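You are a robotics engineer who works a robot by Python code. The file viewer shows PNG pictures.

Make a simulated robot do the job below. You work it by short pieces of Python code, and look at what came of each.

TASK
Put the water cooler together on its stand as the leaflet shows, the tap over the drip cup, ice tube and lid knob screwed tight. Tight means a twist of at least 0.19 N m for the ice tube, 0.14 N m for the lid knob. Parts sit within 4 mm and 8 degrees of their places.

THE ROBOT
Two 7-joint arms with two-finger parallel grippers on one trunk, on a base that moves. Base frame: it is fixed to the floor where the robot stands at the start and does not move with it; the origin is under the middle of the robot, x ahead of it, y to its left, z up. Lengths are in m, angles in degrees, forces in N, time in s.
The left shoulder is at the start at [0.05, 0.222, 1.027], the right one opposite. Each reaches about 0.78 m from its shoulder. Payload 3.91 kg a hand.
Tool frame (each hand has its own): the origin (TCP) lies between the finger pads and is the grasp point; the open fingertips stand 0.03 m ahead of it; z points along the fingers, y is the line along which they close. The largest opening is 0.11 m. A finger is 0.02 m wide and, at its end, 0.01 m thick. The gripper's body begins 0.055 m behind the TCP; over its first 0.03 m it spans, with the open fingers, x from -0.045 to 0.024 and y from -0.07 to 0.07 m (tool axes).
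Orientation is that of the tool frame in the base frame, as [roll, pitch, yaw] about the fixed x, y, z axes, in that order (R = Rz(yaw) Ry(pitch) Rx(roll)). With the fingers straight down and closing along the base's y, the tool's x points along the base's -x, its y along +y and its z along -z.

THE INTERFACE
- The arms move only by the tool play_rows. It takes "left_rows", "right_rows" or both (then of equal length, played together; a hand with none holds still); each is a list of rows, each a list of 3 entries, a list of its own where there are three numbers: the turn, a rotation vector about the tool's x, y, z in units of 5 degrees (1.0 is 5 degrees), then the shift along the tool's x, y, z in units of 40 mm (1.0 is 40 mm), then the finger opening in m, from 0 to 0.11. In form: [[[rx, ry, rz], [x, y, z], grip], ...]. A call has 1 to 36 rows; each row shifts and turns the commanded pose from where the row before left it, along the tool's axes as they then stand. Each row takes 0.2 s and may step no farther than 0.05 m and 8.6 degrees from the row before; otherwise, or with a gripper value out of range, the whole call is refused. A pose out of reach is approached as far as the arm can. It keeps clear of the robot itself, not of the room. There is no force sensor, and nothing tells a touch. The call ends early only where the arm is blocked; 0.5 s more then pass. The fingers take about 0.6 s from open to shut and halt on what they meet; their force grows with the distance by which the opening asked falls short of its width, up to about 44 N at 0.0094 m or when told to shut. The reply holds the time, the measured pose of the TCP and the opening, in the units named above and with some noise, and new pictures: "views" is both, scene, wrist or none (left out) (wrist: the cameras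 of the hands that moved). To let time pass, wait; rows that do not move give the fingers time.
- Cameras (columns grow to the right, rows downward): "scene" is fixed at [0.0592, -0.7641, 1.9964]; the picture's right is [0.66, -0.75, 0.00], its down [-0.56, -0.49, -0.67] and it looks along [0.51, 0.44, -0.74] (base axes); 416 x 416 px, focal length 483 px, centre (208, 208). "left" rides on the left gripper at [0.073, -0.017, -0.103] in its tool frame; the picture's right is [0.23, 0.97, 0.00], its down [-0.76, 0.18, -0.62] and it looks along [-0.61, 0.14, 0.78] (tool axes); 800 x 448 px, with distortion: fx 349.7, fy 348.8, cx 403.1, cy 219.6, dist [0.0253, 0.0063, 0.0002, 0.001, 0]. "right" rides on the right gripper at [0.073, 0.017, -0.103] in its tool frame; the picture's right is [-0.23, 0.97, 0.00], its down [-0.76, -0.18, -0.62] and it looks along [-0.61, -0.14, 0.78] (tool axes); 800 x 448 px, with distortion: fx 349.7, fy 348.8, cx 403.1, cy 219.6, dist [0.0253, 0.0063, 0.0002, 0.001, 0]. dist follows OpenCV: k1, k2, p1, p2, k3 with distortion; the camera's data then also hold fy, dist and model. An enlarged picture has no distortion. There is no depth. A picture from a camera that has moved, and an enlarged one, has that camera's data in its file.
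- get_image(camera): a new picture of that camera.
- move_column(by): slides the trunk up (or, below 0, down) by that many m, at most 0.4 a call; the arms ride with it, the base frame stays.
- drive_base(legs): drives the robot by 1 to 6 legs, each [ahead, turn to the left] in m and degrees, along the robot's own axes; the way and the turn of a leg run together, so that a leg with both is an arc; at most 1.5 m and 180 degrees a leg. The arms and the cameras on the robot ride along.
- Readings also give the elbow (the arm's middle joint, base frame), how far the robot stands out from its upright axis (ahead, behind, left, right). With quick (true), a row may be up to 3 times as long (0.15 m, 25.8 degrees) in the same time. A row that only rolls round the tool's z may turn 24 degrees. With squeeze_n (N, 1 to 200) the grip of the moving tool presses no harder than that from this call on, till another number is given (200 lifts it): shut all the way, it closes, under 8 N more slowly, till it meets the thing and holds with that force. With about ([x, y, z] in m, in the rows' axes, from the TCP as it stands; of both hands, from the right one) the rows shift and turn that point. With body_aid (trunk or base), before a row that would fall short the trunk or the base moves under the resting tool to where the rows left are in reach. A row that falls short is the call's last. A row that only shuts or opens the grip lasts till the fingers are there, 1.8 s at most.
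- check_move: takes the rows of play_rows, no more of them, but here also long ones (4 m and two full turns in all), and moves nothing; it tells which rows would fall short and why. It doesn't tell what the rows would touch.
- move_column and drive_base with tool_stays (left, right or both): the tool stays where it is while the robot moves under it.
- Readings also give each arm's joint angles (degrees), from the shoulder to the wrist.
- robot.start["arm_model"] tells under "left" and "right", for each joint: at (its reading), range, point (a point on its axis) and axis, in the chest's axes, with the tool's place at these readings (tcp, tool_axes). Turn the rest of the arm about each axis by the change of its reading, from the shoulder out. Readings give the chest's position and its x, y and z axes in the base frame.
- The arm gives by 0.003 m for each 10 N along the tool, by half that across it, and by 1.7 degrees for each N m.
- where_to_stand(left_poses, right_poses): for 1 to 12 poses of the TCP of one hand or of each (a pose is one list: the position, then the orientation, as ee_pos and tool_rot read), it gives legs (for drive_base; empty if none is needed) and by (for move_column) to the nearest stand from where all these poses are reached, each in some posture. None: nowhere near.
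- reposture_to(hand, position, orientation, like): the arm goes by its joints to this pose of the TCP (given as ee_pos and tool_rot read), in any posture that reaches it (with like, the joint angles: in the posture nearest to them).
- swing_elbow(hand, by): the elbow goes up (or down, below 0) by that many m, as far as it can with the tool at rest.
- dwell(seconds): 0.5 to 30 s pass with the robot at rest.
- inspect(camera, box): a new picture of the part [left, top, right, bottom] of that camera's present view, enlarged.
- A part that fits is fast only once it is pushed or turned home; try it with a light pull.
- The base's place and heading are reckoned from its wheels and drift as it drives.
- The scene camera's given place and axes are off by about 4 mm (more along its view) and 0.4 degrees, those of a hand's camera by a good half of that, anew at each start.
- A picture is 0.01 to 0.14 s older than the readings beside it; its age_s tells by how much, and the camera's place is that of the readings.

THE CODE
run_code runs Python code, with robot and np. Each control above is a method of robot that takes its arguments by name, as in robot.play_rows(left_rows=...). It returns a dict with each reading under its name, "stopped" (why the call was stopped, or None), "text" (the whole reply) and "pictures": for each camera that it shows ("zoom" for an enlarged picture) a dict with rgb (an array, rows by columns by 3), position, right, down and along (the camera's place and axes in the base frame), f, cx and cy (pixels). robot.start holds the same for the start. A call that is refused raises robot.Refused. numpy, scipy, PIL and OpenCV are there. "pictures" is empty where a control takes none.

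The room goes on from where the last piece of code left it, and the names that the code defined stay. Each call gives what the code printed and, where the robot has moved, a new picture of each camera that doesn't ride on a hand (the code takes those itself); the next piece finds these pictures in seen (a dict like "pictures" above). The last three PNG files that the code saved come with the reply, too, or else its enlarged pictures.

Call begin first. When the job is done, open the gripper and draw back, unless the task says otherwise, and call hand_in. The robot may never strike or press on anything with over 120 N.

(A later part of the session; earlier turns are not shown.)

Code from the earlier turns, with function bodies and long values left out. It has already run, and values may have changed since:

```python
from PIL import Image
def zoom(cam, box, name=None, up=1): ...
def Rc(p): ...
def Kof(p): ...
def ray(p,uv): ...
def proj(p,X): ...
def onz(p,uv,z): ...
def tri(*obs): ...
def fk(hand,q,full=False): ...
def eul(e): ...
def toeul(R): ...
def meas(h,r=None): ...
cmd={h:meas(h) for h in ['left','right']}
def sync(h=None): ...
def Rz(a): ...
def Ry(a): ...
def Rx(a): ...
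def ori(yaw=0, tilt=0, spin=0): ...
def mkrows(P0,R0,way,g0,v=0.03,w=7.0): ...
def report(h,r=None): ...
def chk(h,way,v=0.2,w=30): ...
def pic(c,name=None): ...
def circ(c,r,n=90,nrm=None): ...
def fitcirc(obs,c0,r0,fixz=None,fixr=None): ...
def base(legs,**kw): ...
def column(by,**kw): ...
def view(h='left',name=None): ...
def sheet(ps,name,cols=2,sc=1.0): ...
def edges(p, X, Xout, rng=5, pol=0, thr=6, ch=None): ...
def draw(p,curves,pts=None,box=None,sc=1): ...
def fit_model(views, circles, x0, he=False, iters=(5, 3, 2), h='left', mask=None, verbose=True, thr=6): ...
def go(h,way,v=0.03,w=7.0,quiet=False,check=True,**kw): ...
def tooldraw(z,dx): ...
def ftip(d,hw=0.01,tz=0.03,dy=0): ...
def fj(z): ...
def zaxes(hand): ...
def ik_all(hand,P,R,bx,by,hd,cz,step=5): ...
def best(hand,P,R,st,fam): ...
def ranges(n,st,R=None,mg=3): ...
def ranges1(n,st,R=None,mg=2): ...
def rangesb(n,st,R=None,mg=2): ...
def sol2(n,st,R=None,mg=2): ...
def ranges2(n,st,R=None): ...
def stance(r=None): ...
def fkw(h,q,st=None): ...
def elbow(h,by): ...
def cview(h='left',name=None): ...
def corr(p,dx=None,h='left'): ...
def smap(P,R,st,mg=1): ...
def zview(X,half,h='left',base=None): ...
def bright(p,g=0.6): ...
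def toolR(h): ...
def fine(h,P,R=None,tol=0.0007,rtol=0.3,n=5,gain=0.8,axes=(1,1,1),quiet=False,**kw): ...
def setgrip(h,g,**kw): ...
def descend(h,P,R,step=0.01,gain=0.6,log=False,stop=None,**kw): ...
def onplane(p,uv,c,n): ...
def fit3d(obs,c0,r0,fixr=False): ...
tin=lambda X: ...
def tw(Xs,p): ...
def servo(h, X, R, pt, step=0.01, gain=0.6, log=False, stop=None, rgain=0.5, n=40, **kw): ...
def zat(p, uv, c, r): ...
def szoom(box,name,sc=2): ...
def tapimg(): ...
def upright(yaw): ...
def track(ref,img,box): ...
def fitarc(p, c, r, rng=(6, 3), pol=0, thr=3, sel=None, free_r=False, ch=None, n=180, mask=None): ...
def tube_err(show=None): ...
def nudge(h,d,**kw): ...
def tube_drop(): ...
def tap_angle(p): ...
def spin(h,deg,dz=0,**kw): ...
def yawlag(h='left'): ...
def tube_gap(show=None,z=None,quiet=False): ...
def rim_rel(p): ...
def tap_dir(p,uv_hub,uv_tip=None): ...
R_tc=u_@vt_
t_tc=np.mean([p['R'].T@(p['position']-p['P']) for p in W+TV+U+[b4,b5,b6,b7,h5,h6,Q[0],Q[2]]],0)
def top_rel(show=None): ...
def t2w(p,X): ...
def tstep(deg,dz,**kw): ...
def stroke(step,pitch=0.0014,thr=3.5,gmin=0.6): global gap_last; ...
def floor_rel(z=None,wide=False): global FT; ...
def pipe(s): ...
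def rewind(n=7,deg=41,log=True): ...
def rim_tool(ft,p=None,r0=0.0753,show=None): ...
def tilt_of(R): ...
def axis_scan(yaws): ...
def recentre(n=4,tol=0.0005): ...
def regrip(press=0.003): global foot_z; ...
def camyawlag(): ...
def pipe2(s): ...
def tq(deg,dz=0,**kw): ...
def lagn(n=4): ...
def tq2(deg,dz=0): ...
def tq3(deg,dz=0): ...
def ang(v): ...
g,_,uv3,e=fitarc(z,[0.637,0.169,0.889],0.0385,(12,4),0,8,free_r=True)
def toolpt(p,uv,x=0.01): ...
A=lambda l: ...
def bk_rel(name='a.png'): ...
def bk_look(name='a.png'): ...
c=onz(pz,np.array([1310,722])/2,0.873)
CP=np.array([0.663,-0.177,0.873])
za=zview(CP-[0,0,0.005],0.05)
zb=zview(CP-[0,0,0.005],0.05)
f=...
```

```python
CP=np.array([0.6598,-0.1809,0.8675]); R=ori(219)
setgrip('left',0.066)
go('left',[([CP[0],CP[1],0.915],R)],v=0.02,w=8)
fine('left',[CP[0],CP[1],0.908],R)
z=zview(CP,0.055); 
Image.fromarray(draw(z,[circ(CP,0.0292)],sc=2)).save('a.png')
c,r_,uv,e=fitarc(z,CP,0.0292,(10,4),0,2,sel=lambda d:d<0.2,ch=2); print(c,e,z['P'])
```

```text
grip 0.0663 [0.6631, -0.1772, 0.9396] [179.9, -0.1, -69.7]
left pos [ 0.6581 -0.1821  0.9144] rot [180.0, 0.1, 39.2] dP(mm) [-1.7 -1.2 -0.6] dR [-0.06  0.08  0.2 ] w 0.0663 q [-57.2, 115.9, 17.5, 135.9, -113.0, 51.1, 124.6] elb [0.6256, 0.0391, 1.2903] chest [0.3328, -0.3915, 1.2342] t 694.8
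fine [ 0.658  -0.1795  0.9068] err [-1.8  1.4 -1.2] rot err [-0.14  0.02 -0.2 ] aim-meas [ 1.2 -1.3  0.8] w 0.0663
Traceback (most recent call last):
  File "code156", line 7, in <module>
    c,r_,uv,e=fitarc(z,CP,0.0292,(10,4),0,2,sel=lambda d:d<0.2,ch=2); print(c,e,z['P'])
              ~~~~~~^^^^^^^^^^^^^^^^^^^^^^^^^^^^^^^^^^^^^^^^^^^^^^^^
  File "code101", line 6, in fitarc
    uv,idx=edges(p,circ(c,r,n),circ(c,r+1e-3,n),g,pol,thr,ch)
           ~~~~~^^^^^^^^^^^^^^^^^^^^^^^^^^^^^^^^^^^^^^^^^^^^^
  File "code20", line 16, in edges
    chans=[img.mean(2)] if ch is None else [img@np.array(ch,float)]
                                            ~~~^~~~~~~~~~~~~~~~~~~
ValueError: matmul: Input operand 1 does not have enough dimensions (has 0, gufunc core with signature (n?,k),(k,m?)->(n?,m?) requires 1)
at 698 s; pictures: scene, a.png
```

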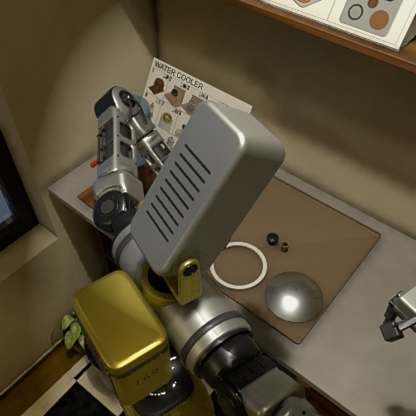

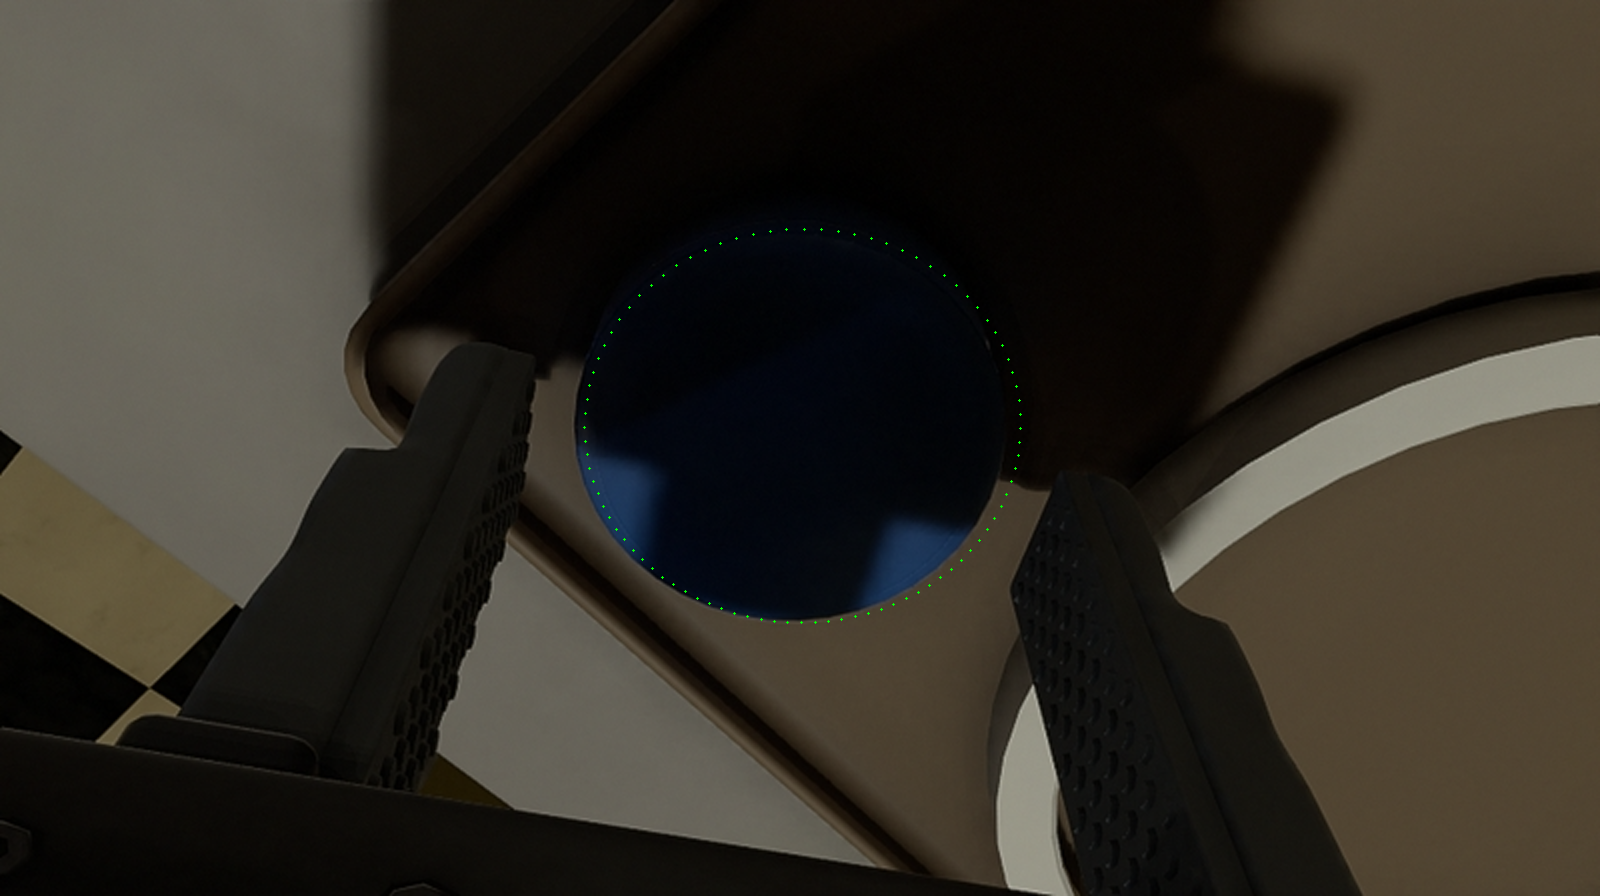

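```python
f=fitcirc([(z,A([[576,420],[1004,420],[790,620],[790,232],[615,535],[968,530]]))],CP,0.029,fixz=0.8675); print(f)
d=z['R'].T@(f[0][:3]-z['P']); print('cap in tool',d*1000, z['P'], cmd['left'][0])
off=z['R']@np.array([d[0]-0.0004,d[1]+0.0007,0]); print(off)
nudge('left',[off[0],off[1],0])
for i in range(4):
    nudge('left',[0,0,-0.005]); P,_=meas('left'); print(P,np.round((P-cmd['left'][0])*1000,1))
z=zview(CP,0.055); Image.fromarray(bright(z['rgb']) if False else z['rgb']).resize((1600,896),Image.LANCZOS).save('a.png')
```

```text
(array([ 0.6585, -0.1799,  0.8675,  0.0287]), np.float64(0.0001553179975882823))
cap in tool [ 0.2035  0.4754 39.299 ] [ 0.6581 -0.1799  0.9068] [ 0.6592 -0.1808  0.9076]
[ 0.0006 -0.001  -0.    ]
[ 0.6585 -0.1822  0.903 ] [-1.3 -0.3  0.4]
[ 0.659  -0.1823  0.899 ] [-0.8 -0.4  1.4]
[ 0.6581 -0.1825  0.8926] [-1.7 -0.6 -0. ]
[ 0.6596 -0.1817  0.8877] [-0.2  0.2  0.1]
at 702 s; pictures: scene, a.png
```

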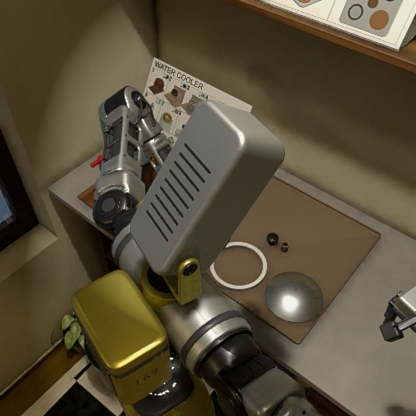

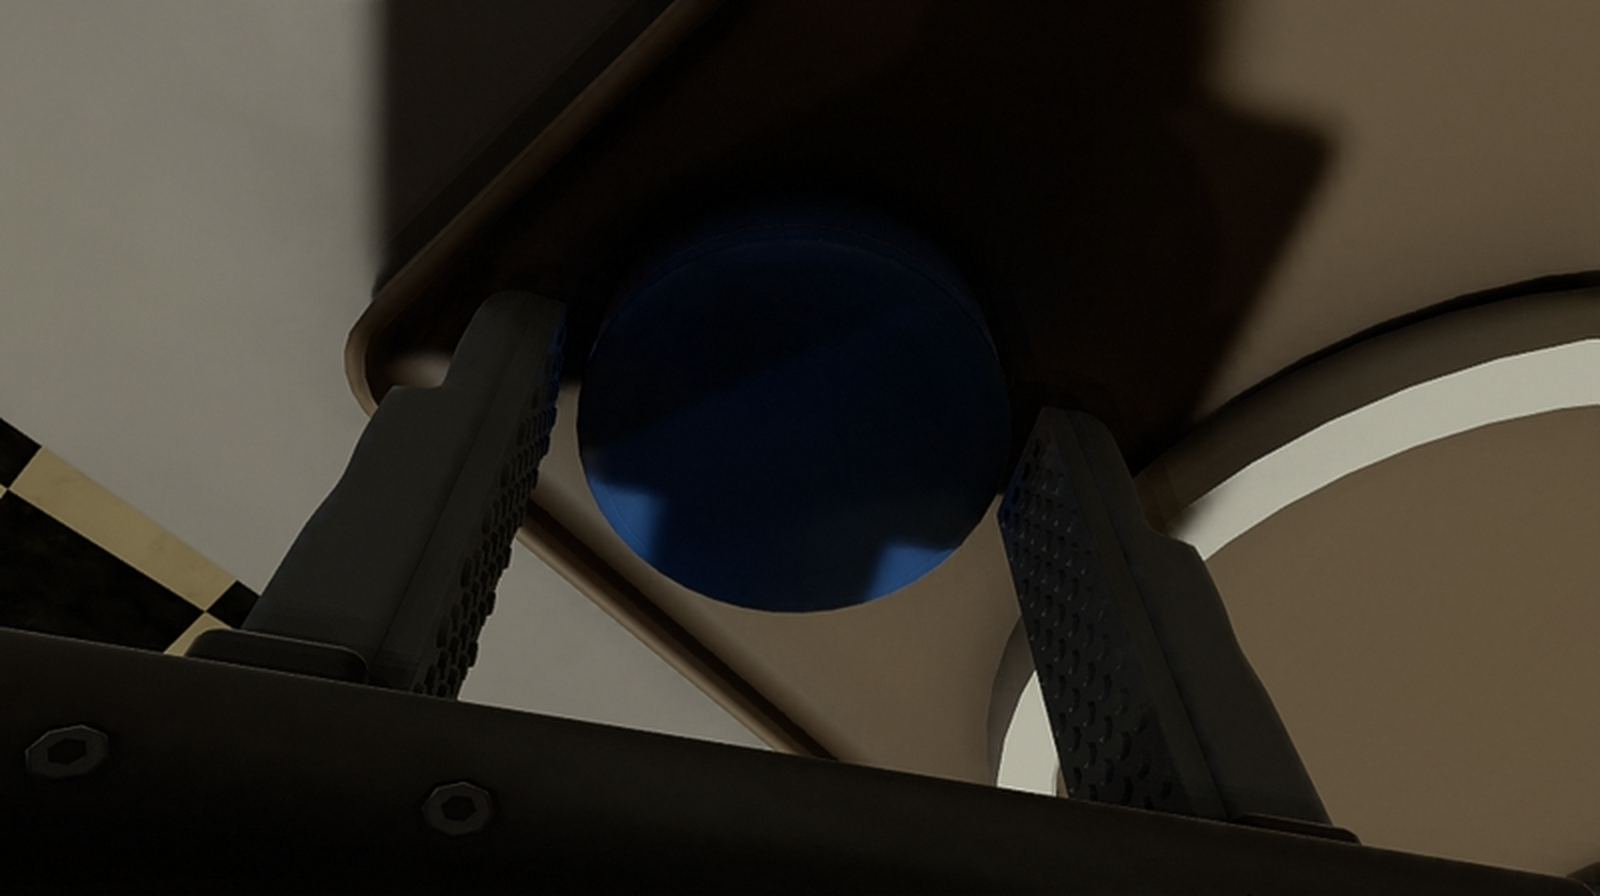

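```python
nudge('left',[0,0,-0.001]); report('left')
setgrip('left',0.06); setgrip('left',0.047)
capP,capR=meas('left'); 
q0=cview('left')
P,R=cmd['left']; go('left',[(P+[0,0,0.03],R)],v=0.01)
z=zview(meas('left')[0]-[0,0,0.02],0.045); Image.fromarray(z['rgb']).resize((1600,896),Image.LANCZOS).save('a.png')
```

```text
left pos [ 0.6586 -0.1817  0.8874] rot [-179.8, -0.2, 38.8] dP(mm) [-1.2  0.2  0.8] dR [-0.06  0.    0.36] w 0.0663 q [-61.5, 123.6, 14.6, 133.3, -118.0, 43.7, 131.8] elb [0.651, 0.0077, 1.2923] chest [0.3323, -0.3916, 1.2304] t 702.2
grip 0.0598 [0.6586, -0.1817, 0.8875] [-179.7, -0.2, 38.8]
grip 0.0565 [0.6586, -0.1817, 0.8874] [-179.8, -0.2, 38.8]
left pos [ 0.6586 -0.1815  0.9163] rot [-179.7, -0.2, 38.8] dP(mm) [-1.2  0.4 -0.3] dR [0.02 0.07 0.36] w 0.0565 q [-52.7, 121.9, 11.9, 136.6, -111.9, 46.3, 127.3] elb [0.6349, 0.019, 1.3115] chest [0.3325, -0.3916, 1.2305] t 705.0
at 705 s; pictures: scene, a.png
```

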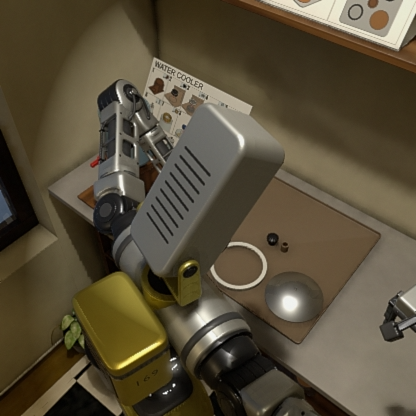

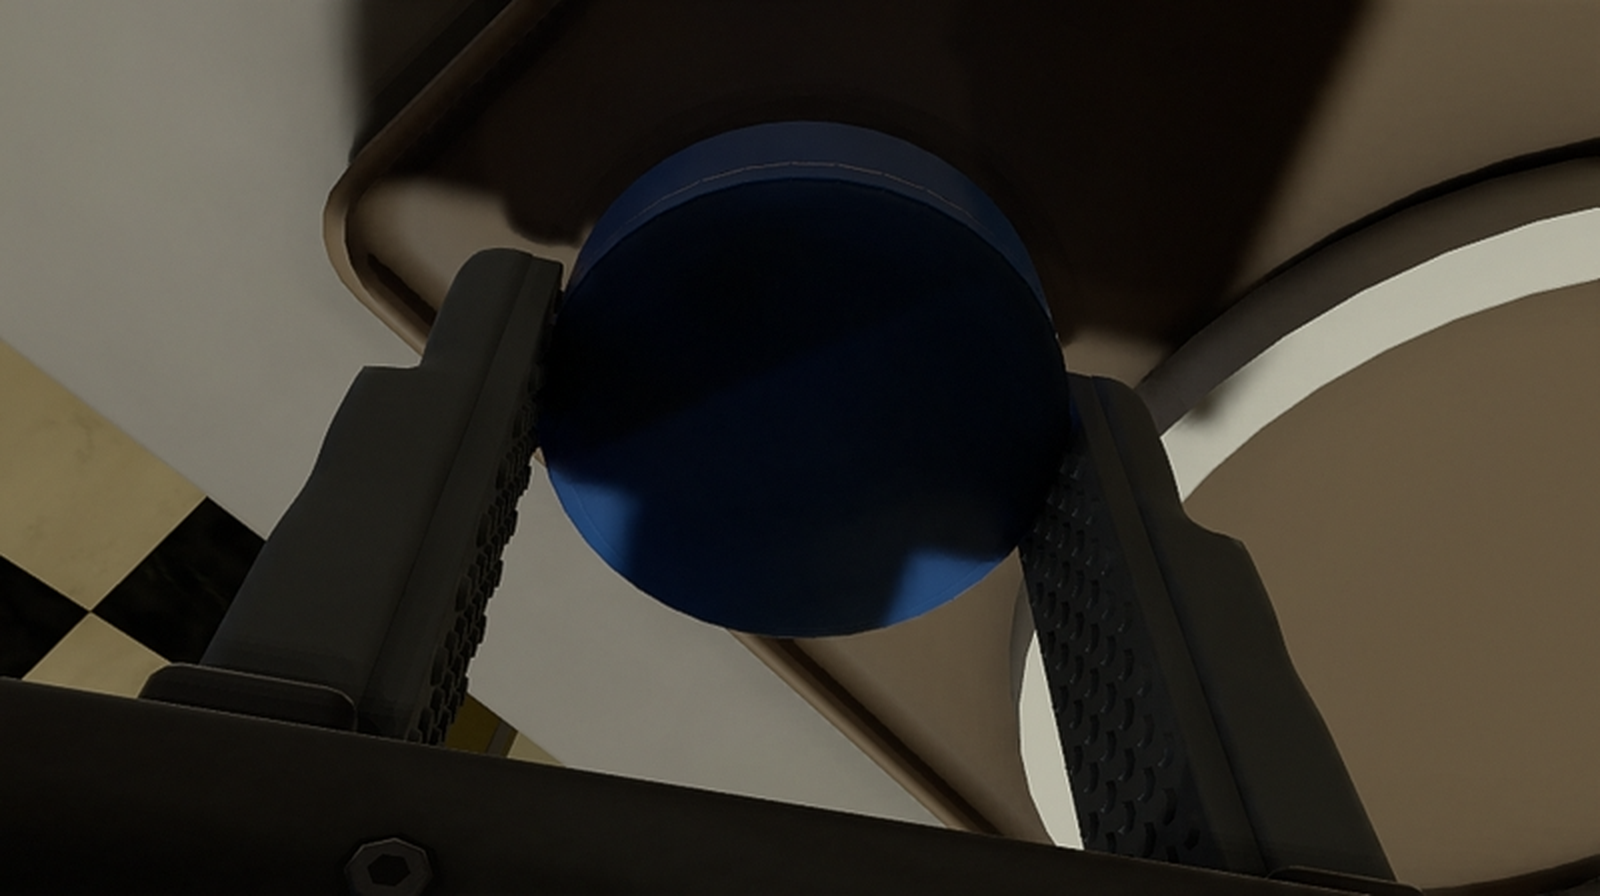

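```python
zc=z
tp=A([[1070,405],[805,178],[803,637],[600,556],[985,573],[640,232],[980,240]])
for h_ in (0.018,0.020,0.022):
    f=fitcirc([(zc,tp)],zc['P']-[0,0,h_],0.029,fixz=zc['P'][2]-h_); print(h_,np.round(zc['R'].T@(f[0][:3]-zc['P'])*1000,2),f[0][3],f[1])
bp=A([[800,121],[700,138],[900,137],[620,195],[990,198]])
for h_ in (0.032,0.034,0.036):
    f=fitcirc([(zc,bp)],zc['P']-[0,0,h_],0.0287,fixz=zc['P'][2]-h_,fixr=0.0287); print(h_,np.round(zc['R'].T@(f[0][:3]-zc['P'])*1000,2),f[1])
go('left',[([0.68,-0.16,0.99],ori(210)),([0.705,-0.12,1.06],ori(205)),([0.73,-0.06,1.14],ori(205))],v=0.025)
r=base([[0,-7.3]])
go('left',[([0.77,0.0,1.22],ori(200)),([0.757,0.172,1.225],ori(200))],v=0.025)
z=zview([0.756,0.172,1.17],0.07); Image.fromarray(z['rgb']).resize((1600,896),Image.LANCZOS).save('a.png')
```

```text
0.018 [ 2.5  -0.32 18.01] 0.028332428920543027 0.00017947211474525019
0.02 [ 1.29 -0.03 20.01] 0.028806877922488334 0.00018247752113110852
0.022 [ 0.08  0.26 22.  ] 0.029281328277780256 0.00018548292753969915
0.032 [ 2.98 -0.44 32.01] 0.00015399011361144356
0.034 [ 2.38 -0.29 34.01] 0.00012572437874123623
0.036 [ 1.79 -0.14 36.01] 0.00011987988418297093
left pos [ 0.7299 -0.0575  1.1408] rot [-180.0, 0.2, 25.4] dP(mm) [-0.1  2.5  0.8] dR [-0.09  0.18  0.4 ] w 0.0565 q [16.0, 123.9, -18.5, 117.7, -60.2, 76.2, 53.5] elb [0.475, 0.0611, 1.3891] chest [0.3317, -0.3914, 1.2313] t 708.5
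None [0.3324, -0.3922, -21.7] [0.3318, -0.391, 1.2313] 709.5 [0.369, 0.293, 0.541, 0.558]
left pos [0.7601 0.1706 1.2239] rot [179.9, 0.1, 20.0] dP(mm) [ 3.1 -1.4 -1.1] dR [-0.13  0.06  0.  ] w 0.0565 q [30.8, 122.8, -39.4, 66.3, -62.9, 97.5, 0.5] elb [0.4948, 0.0607, 1.3659] chest [0.3317, -0.3913, 1.2313] t 712.6
at 713 s; pictures: scene, a.png
```

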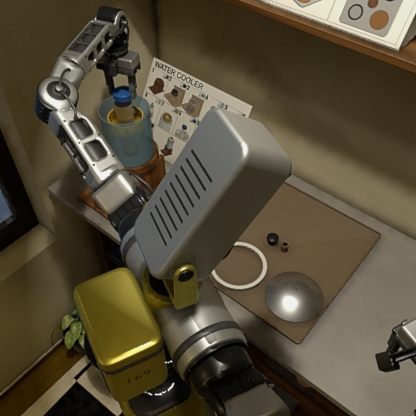

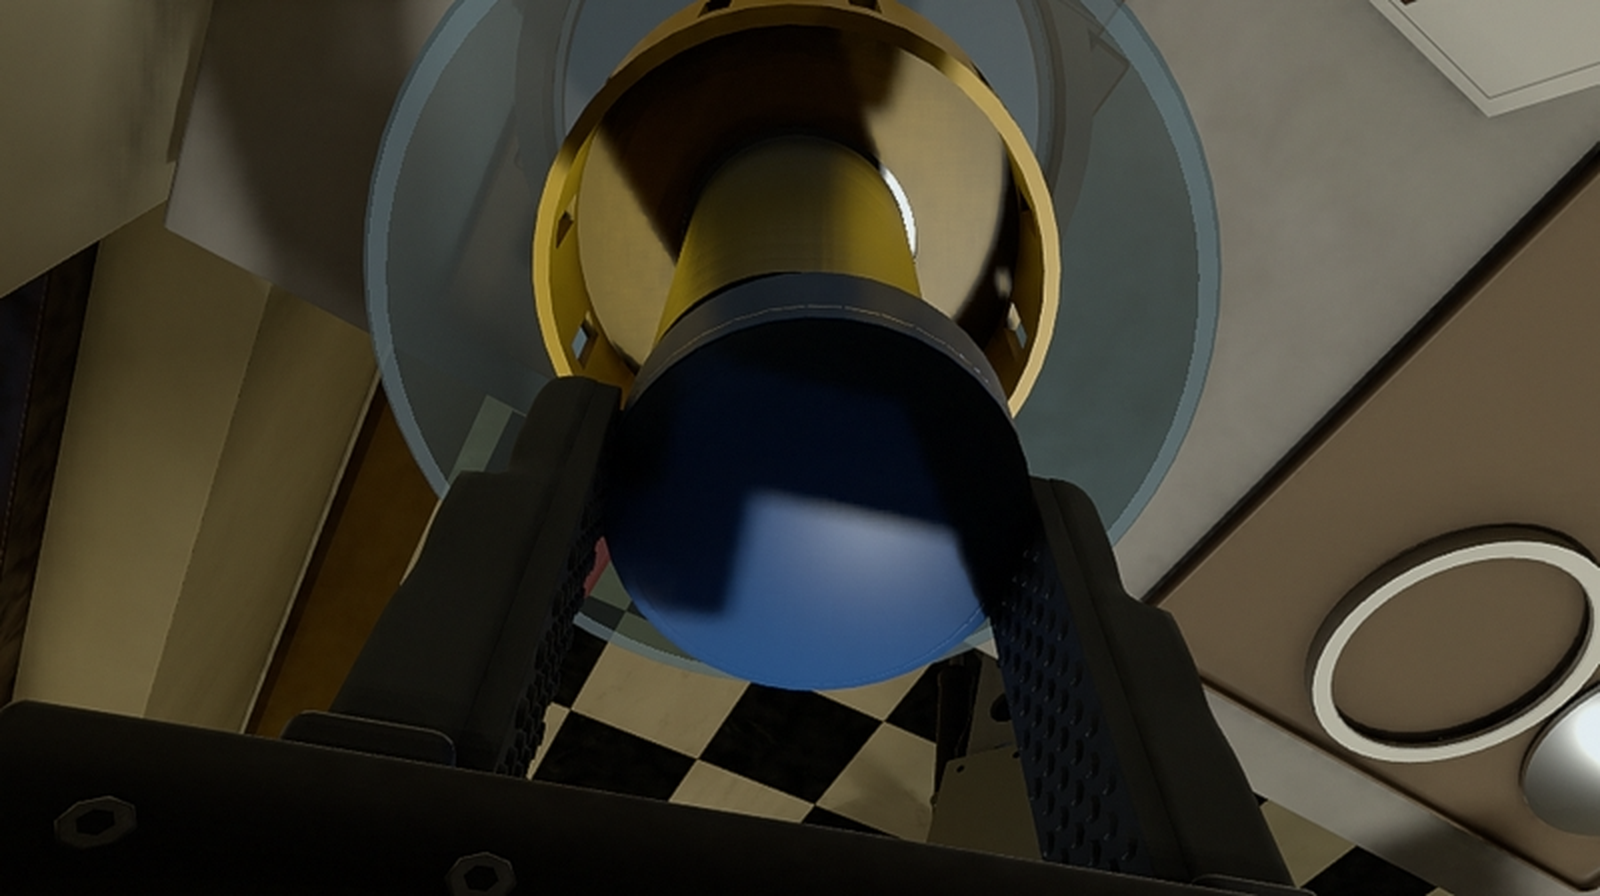

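```python
capT=np.array([0.0017,-0.0001,0.034])
def notgrip(z):
    def m(uv):
        X=z['position']+np.atleast_2d(ray(z,uv))*0.2; u=np.atleast_2d(proj(z['full'],X))
        return (u[:,1]<150)|((u[:,1]<200)&((u[:,0]<240)|(u[:,0]>560)))
    return m
def cap_rel(name):
    z=zview([0.756,0.172,1.15],0.075)
    c,r,uv,e=fitarc(z,[0.757,0.1716,1.145],0.0753,(8,3),0,3,mask=notgrip(z),n=360)
    cb,rb,uvb,eb=fitarc(z,[c[0],c[1],1.1205],0.052,(6,2),0,3,mask=notgrip(z),n=360)
    cw=z['P']+z['R']@capT; rad=(z['position']-c)*[1,1,0]; rad/=np.linalg.norm(rad); lat=np.cross([0,0,1],rad)
    print('cap',cw,'tank',c[:2],round(e,2),'basket',cb[:2],round(eb,2),'tank-cap',np.round((c-cw)[:2]*1000,2),'rad %.2f lat %.2f'%((c-cw)@rad*1000,(c-cw)@lat*1000),'basket lat %.2f'%((cb-cw)@lat*1000),'lat dir',np.round(lat[:2],2))
    Image.fromarray(draw(z,[circ(c,0.0753),circ(cb,0.052),circ(cw,0.029),circ([c[0],c[1],1.168],0.0253)],pts=uv,sc=2)).save(name); return z,c,cw
R=ori(200)
fine('left',[0.7555,0.1712,1.212],R)
z,c,cw=cap_rel('a.png')
s=szoom([95,75,155,135],'b.png',2)
```

```text
fine: error too large [-0.0045  0.0007 -0.0118]
fine [0.76   0.1705 1.2238] err [ 4.5 -0.7 11.8] rot err [-0.13  0.06  0.1 ] aim-meas [-3.   1.5  1.2] w 0.0565
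cap [0.7615 0.1711 1.1899] tank [0.7584 0.1726] 0.29 basket [0.7595 0.1726] 0.17 tank-cap [-3.11  1.48] rad -1.83 lat 2.91 basket lat 2.36 lat dir [-0.54  0.84]
at 714 s; pictures: scene, a.png, b.png
```

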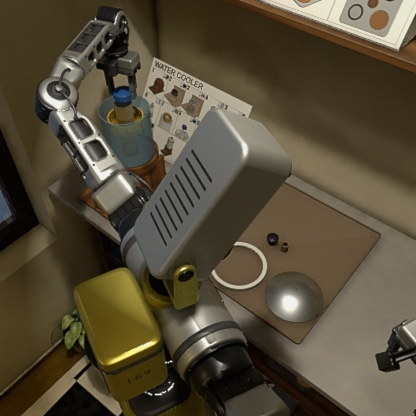

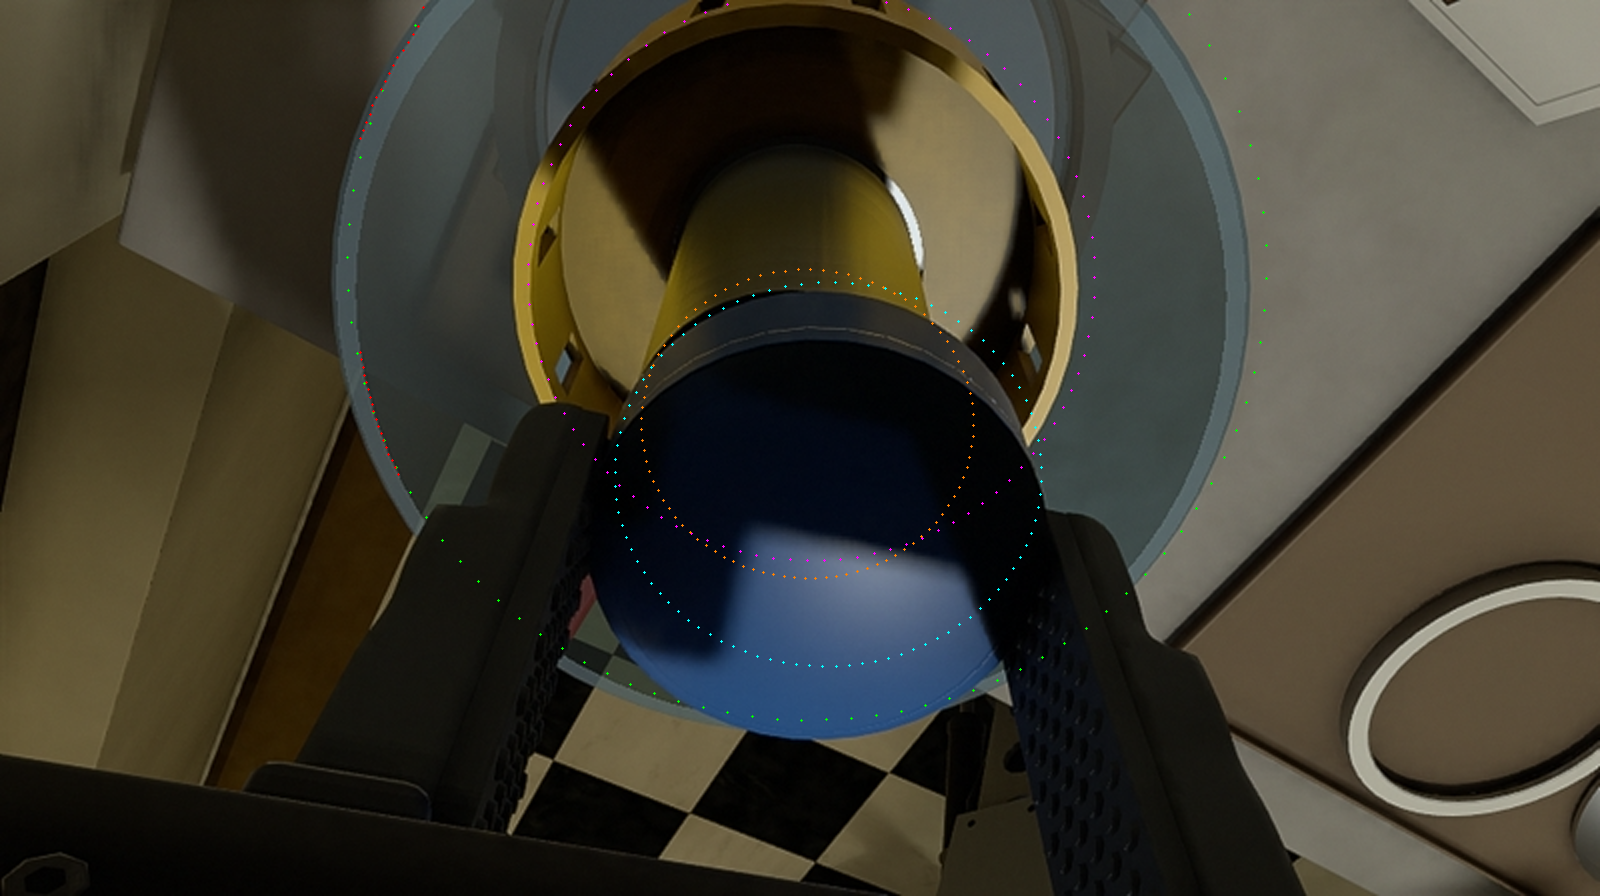

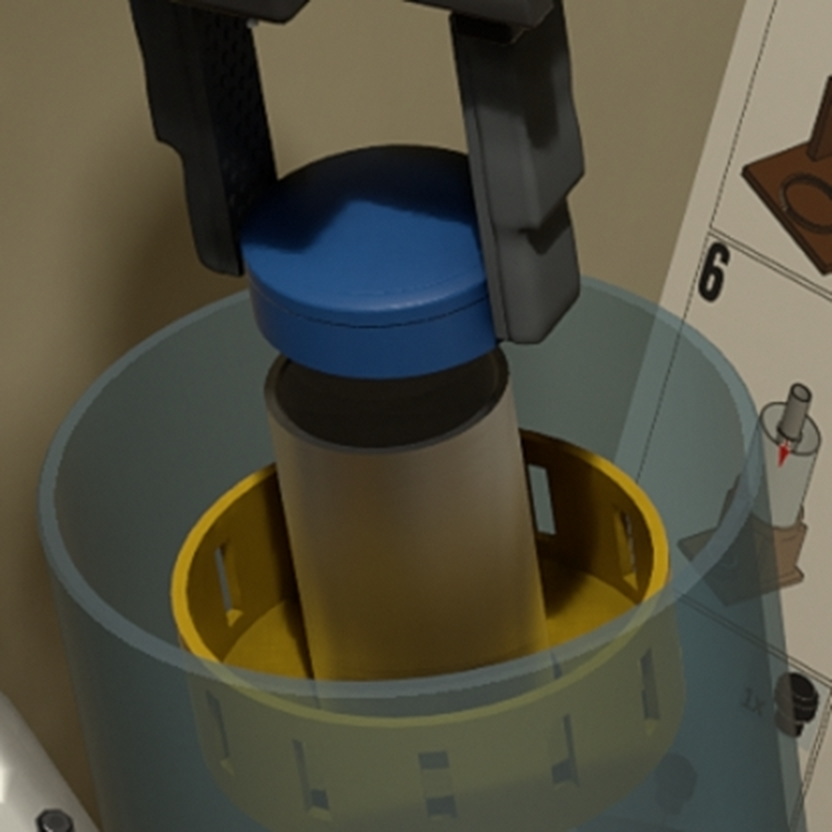

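```python
print(R_tc,t_tc)
for i in range(4):
    z=zview([0.756,0.172,1.15],0.075); f=z['full']
    print(z['P'],np.round(z['R'].T@(f['position']-z['P'])*1000,1),np.round(z['R'].T@(z['position']-z['P'])*1000,1),np.round(Rc(f).T@z['along'],4))
```

```text
[[ 0.2305 -0.761  -0.6064]
 [ 0.9731  0.1792  0.145 ]
 [-0.0016 -0.6235  0.7818]] [ 0.0756 -0.0184 -0.1012]
[0.76   0.1705 1.2239] [  73.1  -18.5 -102.7] [  73.1  -18.5 -102.7] [-0. -0.  1.]
[0.76   0.1705 1.2239] [  73.1  -18.5 -102.6] [  73.1  -18.5 -102.6] [0. 0. 1.]
[0.7601 0.1705 1.2238] [  73.   -18.6 -102.7] [  73.   -18.6 -102.7] [ 0. -0.  1.]
[0.76   0.1705 1.2238] [  73.1  -18.5 -102.7] [  73.1  -18.5 -102.7] [-0. -0.  1.]
at 716 s; pictures: scene, 1534_zoom.png, 1537_zoom.png, 1540_zoom.png
```

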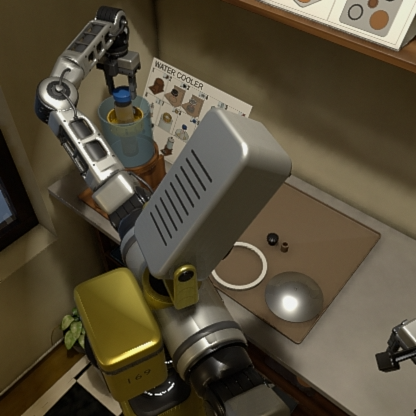

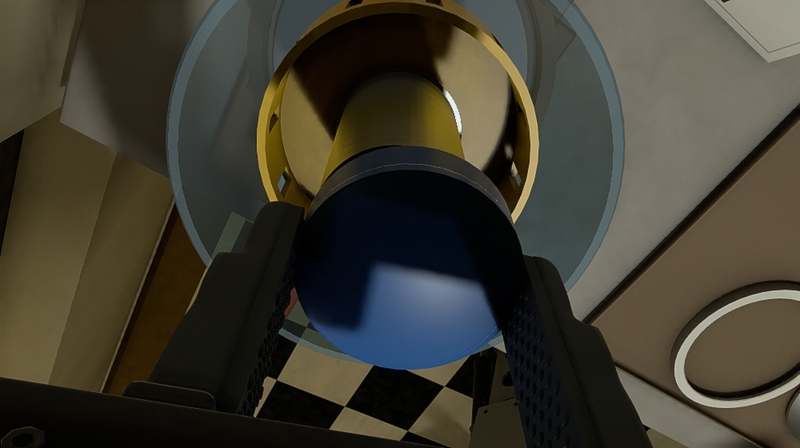

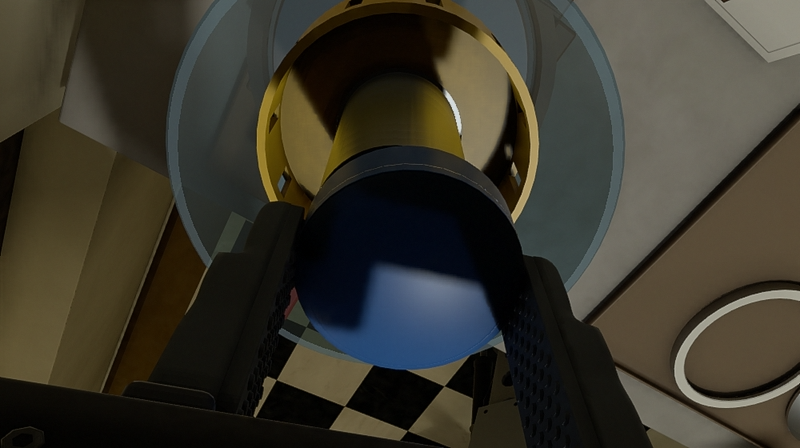

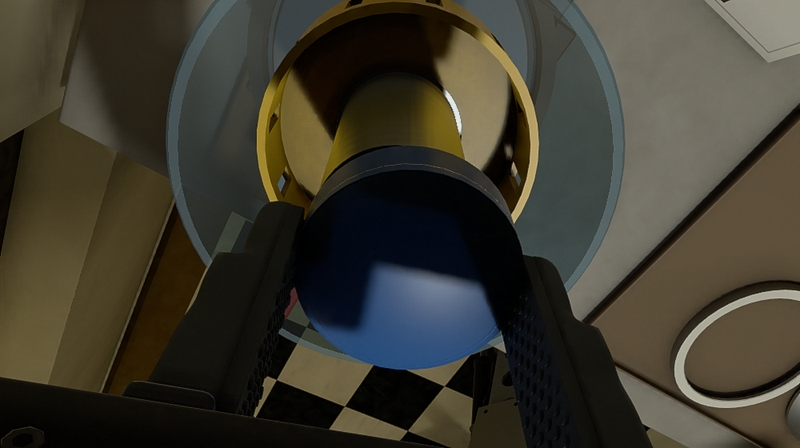

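```python
def astool(p):
    q=dict(p); q['position']=t_tc.copy(); q['right'],q['down'],q['along']=R_tc.T; return q
zt=astool(zc)
tp2=A([[1070,405],[805,163],[803,637],[600,556],[985,573],[630,222],[985,228]])
for h_ in (0.020,0.022,0.024):
    print(h_,np.round(fitcirc([(zt,tp2)],[0,0,h_],0.029,fixz=h_)[0]*1000,2))
for h_ in (0.032,0.034,0.036):
    print(h_,np.round(fitcirc([(zt,bp)],[0,0,h_],0.029,fixz=h_,fixr=0.029)[0]*1000,2))
print(zc['R'].T@(zc['position']-zc['P']))
rp=A([[333,280],[1250,290],[418,22],[1180,20],[400,495],[1165,560],[640,703]])
for zz in (1.143,1.145,1.147): print(fitcirc([(z,rp)],[0.756,0.172,zz],0.075,fixz=zz))
bkp=A([[514,280],[1077,275],[1035,440],[552,410],[600,80],[1000,85]])
for zz in (1.118,1.1205): print(fitcirc([(z,bkp)],[0.756,0.172,zz],0.052,fixz=zz))
print(t2w(z,[0,0,0]))
```

```text
0.02 [ 2.83 -1.05 20.   29.43]
0.022 [ 1.63 -0.76 22.   29.91]
0.024 [ 0.43 -0.48 24.   30.4 ]
0.032 [ 3.55 -1.05 32.   29.  ]
0.034 [ 2.95 -0.9  34.   29.  ]
0.036 [ 2.35 -0.75 36.   29.  ]
[ 0.0747 -0.0177 -0.1011]
(array([0.7548, 0.1719, 1.143 , 0.0769]), np.float64(0.0007391364078578879))
(array([0.7555, 0.1724, 1.145 , 0.076 ]), np.float64(0.0007310723900691794))
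(array([0.7563, 0.1728, 1.147 , 0.0752]), np.float64(0.0007230083722609006))
(array([0.7566, 0.1734, 1.118 , 0.0524]), np.float64(0.00041769732693356504))
(array([0.7574, 0.1739, 1.1205, 0.0518]), np.float64(0.0004126845687427501))
[[0.7576 0.1701 1.2252]]
at 716 s; pictures: none, as the robot has not moved
```

```python
capT=np.array([0.0028,-0.00095,0.034])
cw=t2w(z,capT)[0]; tube=np.array([0.7558,0.1729]); print(cw,(tube-cw[:2])*1000)
P0,R0=cmd['left']; R=ori(143)
Pn=P0+np.r_[tube-cw[:2],0]+R0@(capT*[1,1,0])-R@(capT*[1,1,0])
go('left',[(Pn,R)],v=0.02,w=7)
nudge('left',[0,0,-0.014])
z=zview([0.756,0.172,1.15],0.05); Image.fromarray(z['rgb']).resize((1600,896),Image.LANCZOS).save('a.png')
s=szoom([103,82,143,122],'b.png',2); print(z['P'],t2w(z,capT))
```

```text
[0.7599 0.1719 1.1912] [-4.0876  0.9921]
left pos [0.7527 0.1752 1.2237] rot [179.9, 0.0, -36.8] dP(mm) [ 0.3 -0.6 -1.3] dR [-0.08  0.06  0.2 ] w 0.0565 q [37.2, 120.2, -39.1, 66.6, -68.8, 101.1, -55.4] elb [0.4952, 0.0663, 1.3509] chest [0.3317, -0.3913, 1.2313] t 717.8
[0.7537 0.1741 1.2095] [[0.7556 0.1743 1.1746]]
at 719 s; pictures: scene, a.png, b.png
```

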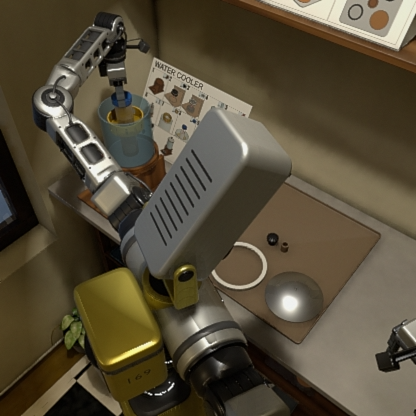

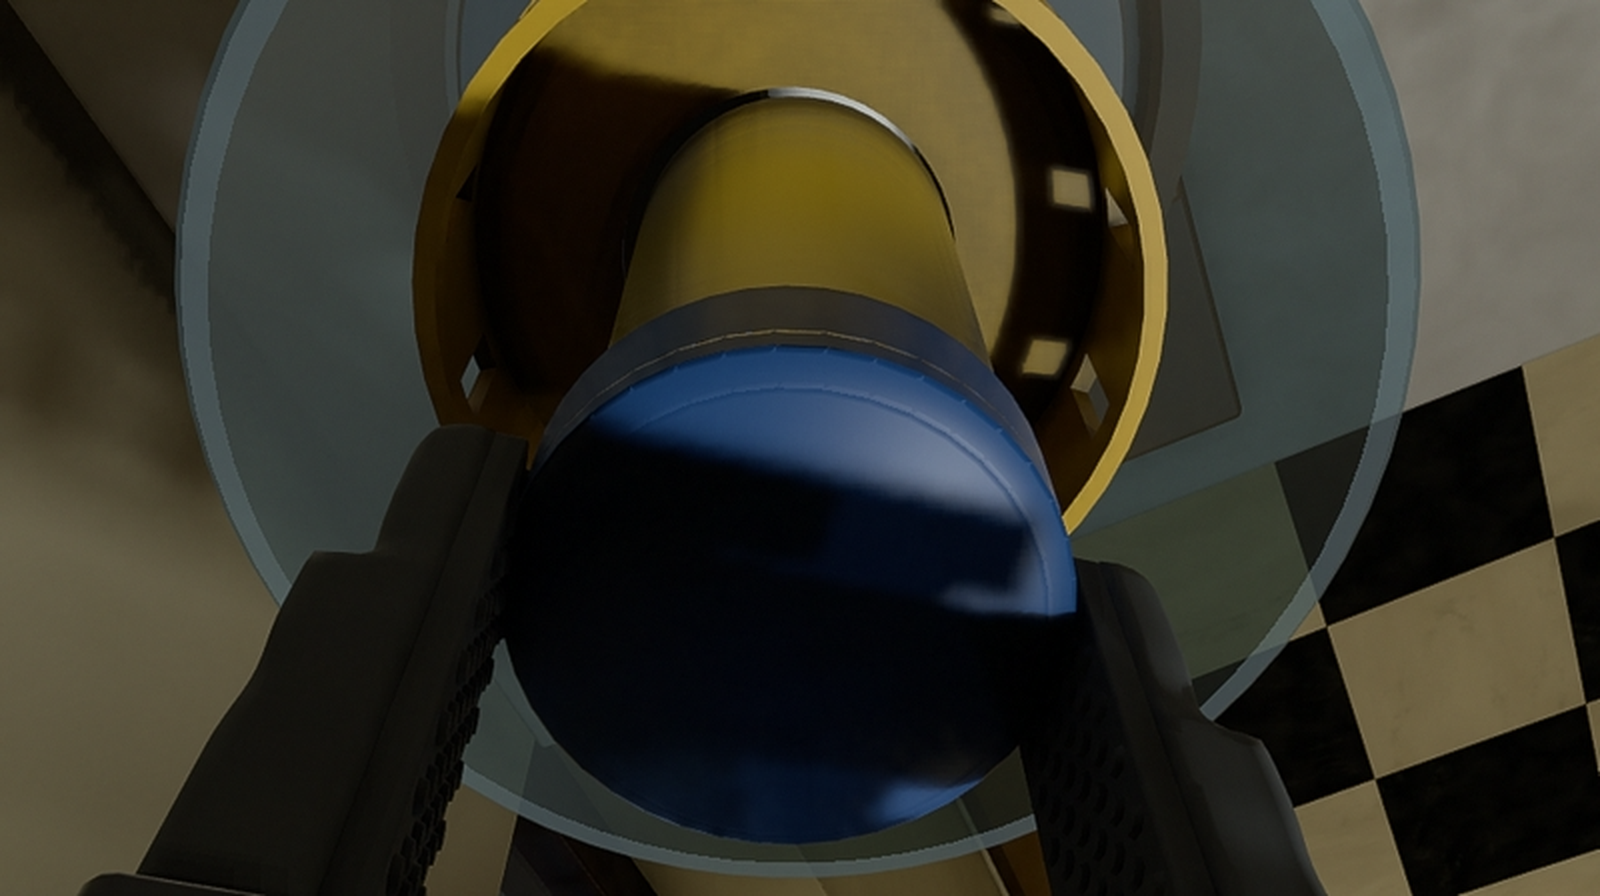

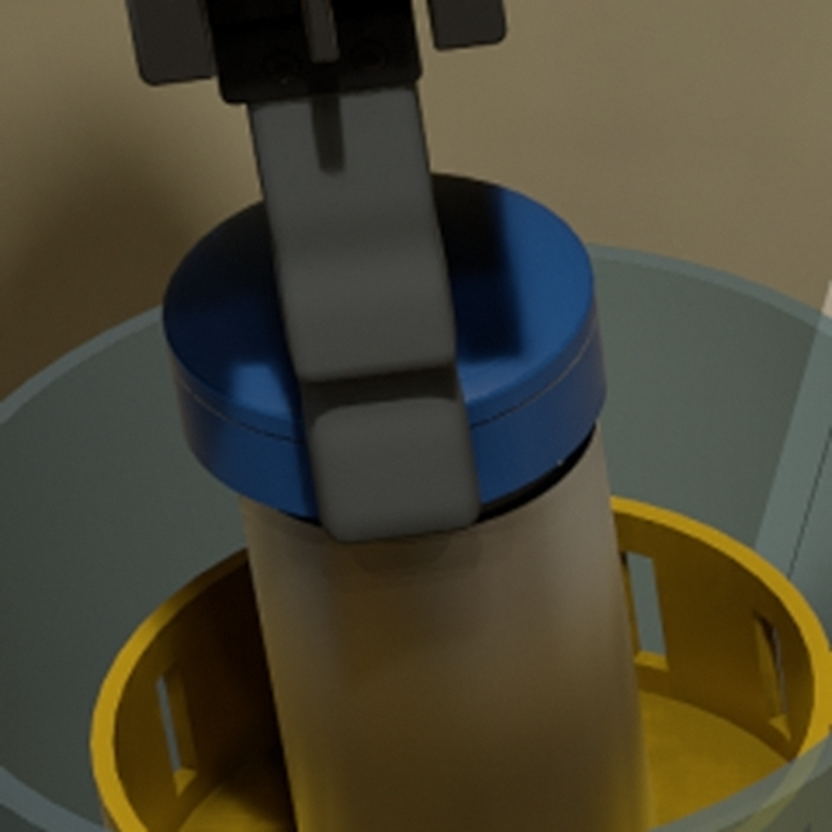

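```python
def az(p,uv):
    d=np.atleast_2d(ray(p,uv)); return np.arctan2(d[:,1],d[:,0])
def azm(p,L,Rr):
    a=az(p,L); b=az(p,Rr); ref=a[0]; w=lambda x:(x-ref+np.pi)%(2*np.pi)-np.pi
    return ref+(w(a).mean()+w(b).mean())/2, abs(w(a).mean()-w(b).mean())/2, np.round(np.degrees(w(a)),2),np.round(np.degrees(w(b)),2)
def latoff(p,at,ac,X):
    D=np.linalg.norm((np.array(X)-p['position'])[:2]); n=np.array([-np.sin(at),np.cos(at)]); return n,D*((at-ac+np.pi)%(2*np.pi)-np.pi),D
X=[0.756,0.173,1.17]
at=azm(s,A([[243,505],[298,825]]),A([[600,430],[652,790]])); ac=azm(s,A([[165,325],[184,440]]),A([[594,270],[606,385]]))
n1,o1,D=latoff(s,at[0],ac[0],X); print(n1,o1*1000,'r',D*np.sin(at[1]),D*np.sin(ac[1]),at[2:],ac[2:])
at=azm(z,A([[634,250],[611,338]]),A([[957,245],[990,358]])); cw=t2w(z,capT)[0]; ac=np.arctan2(*(cw-z['position'])[[1,0]])
n2,o2,D=latoff(z,at[0],ac,cw); print(n2,o2*1000,'r',D*np.sin(at[1]),at[2:])
d=np.linalg.solve(np.array([n1,n2]),[o1,o2]); print('move',d*1000)
rp=A([[177,280],[1419,270],[800,877],[238,10],[1362,10],[265,585],[1320,603]])
f=fitcirc([(z,rp)],[0.756,0.172,1.145],0.075,fixz=1.145); print(f,(f[0][:2]-cw[:2])*1000)
```

```text
[-0.7989  0.6014] -2.189973854845067 r 0.024766810679048266 0.02877233135016778 (array([0., 0.]), array([-2.42, -2.43])) (array([0.  , 0.01]), array([-2.83, -2.81]))
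[-0.3749 -0.927 ] 1.540204186705034 r 0.02549263178921362 (array([ 0.  , -0.01]), array([39.83, 39.68]))
move [ 1.1426 -2.1235]
(array([0.7557, 0.1726, 1.145 , 0.0753]), np.float64(0.0001735643479752551)) [ 0.0676 -1.7494]
at 719 s; pictures: none, as the robot has not moved
```

```python
nudge('left',[0.001,-0.00205,-0.003])
z=zview([0.756,0.172,1.15],0.05); Image.fromarray(z['rgb']).resize((1600,896),Image.LANCZOS).save('a.png')
s=szoom([103,82,143,122],'b.png',2); print(z['P'],t2w(z,capT),cmd['left'][0])
```

```text
[0.7552 0.1733 1.2073] [[0.7579 0.1715 1.172 ]] [0.7534 0.1737 1.208 ]
at 720 s; pictures: scene, a.png, b.png
```

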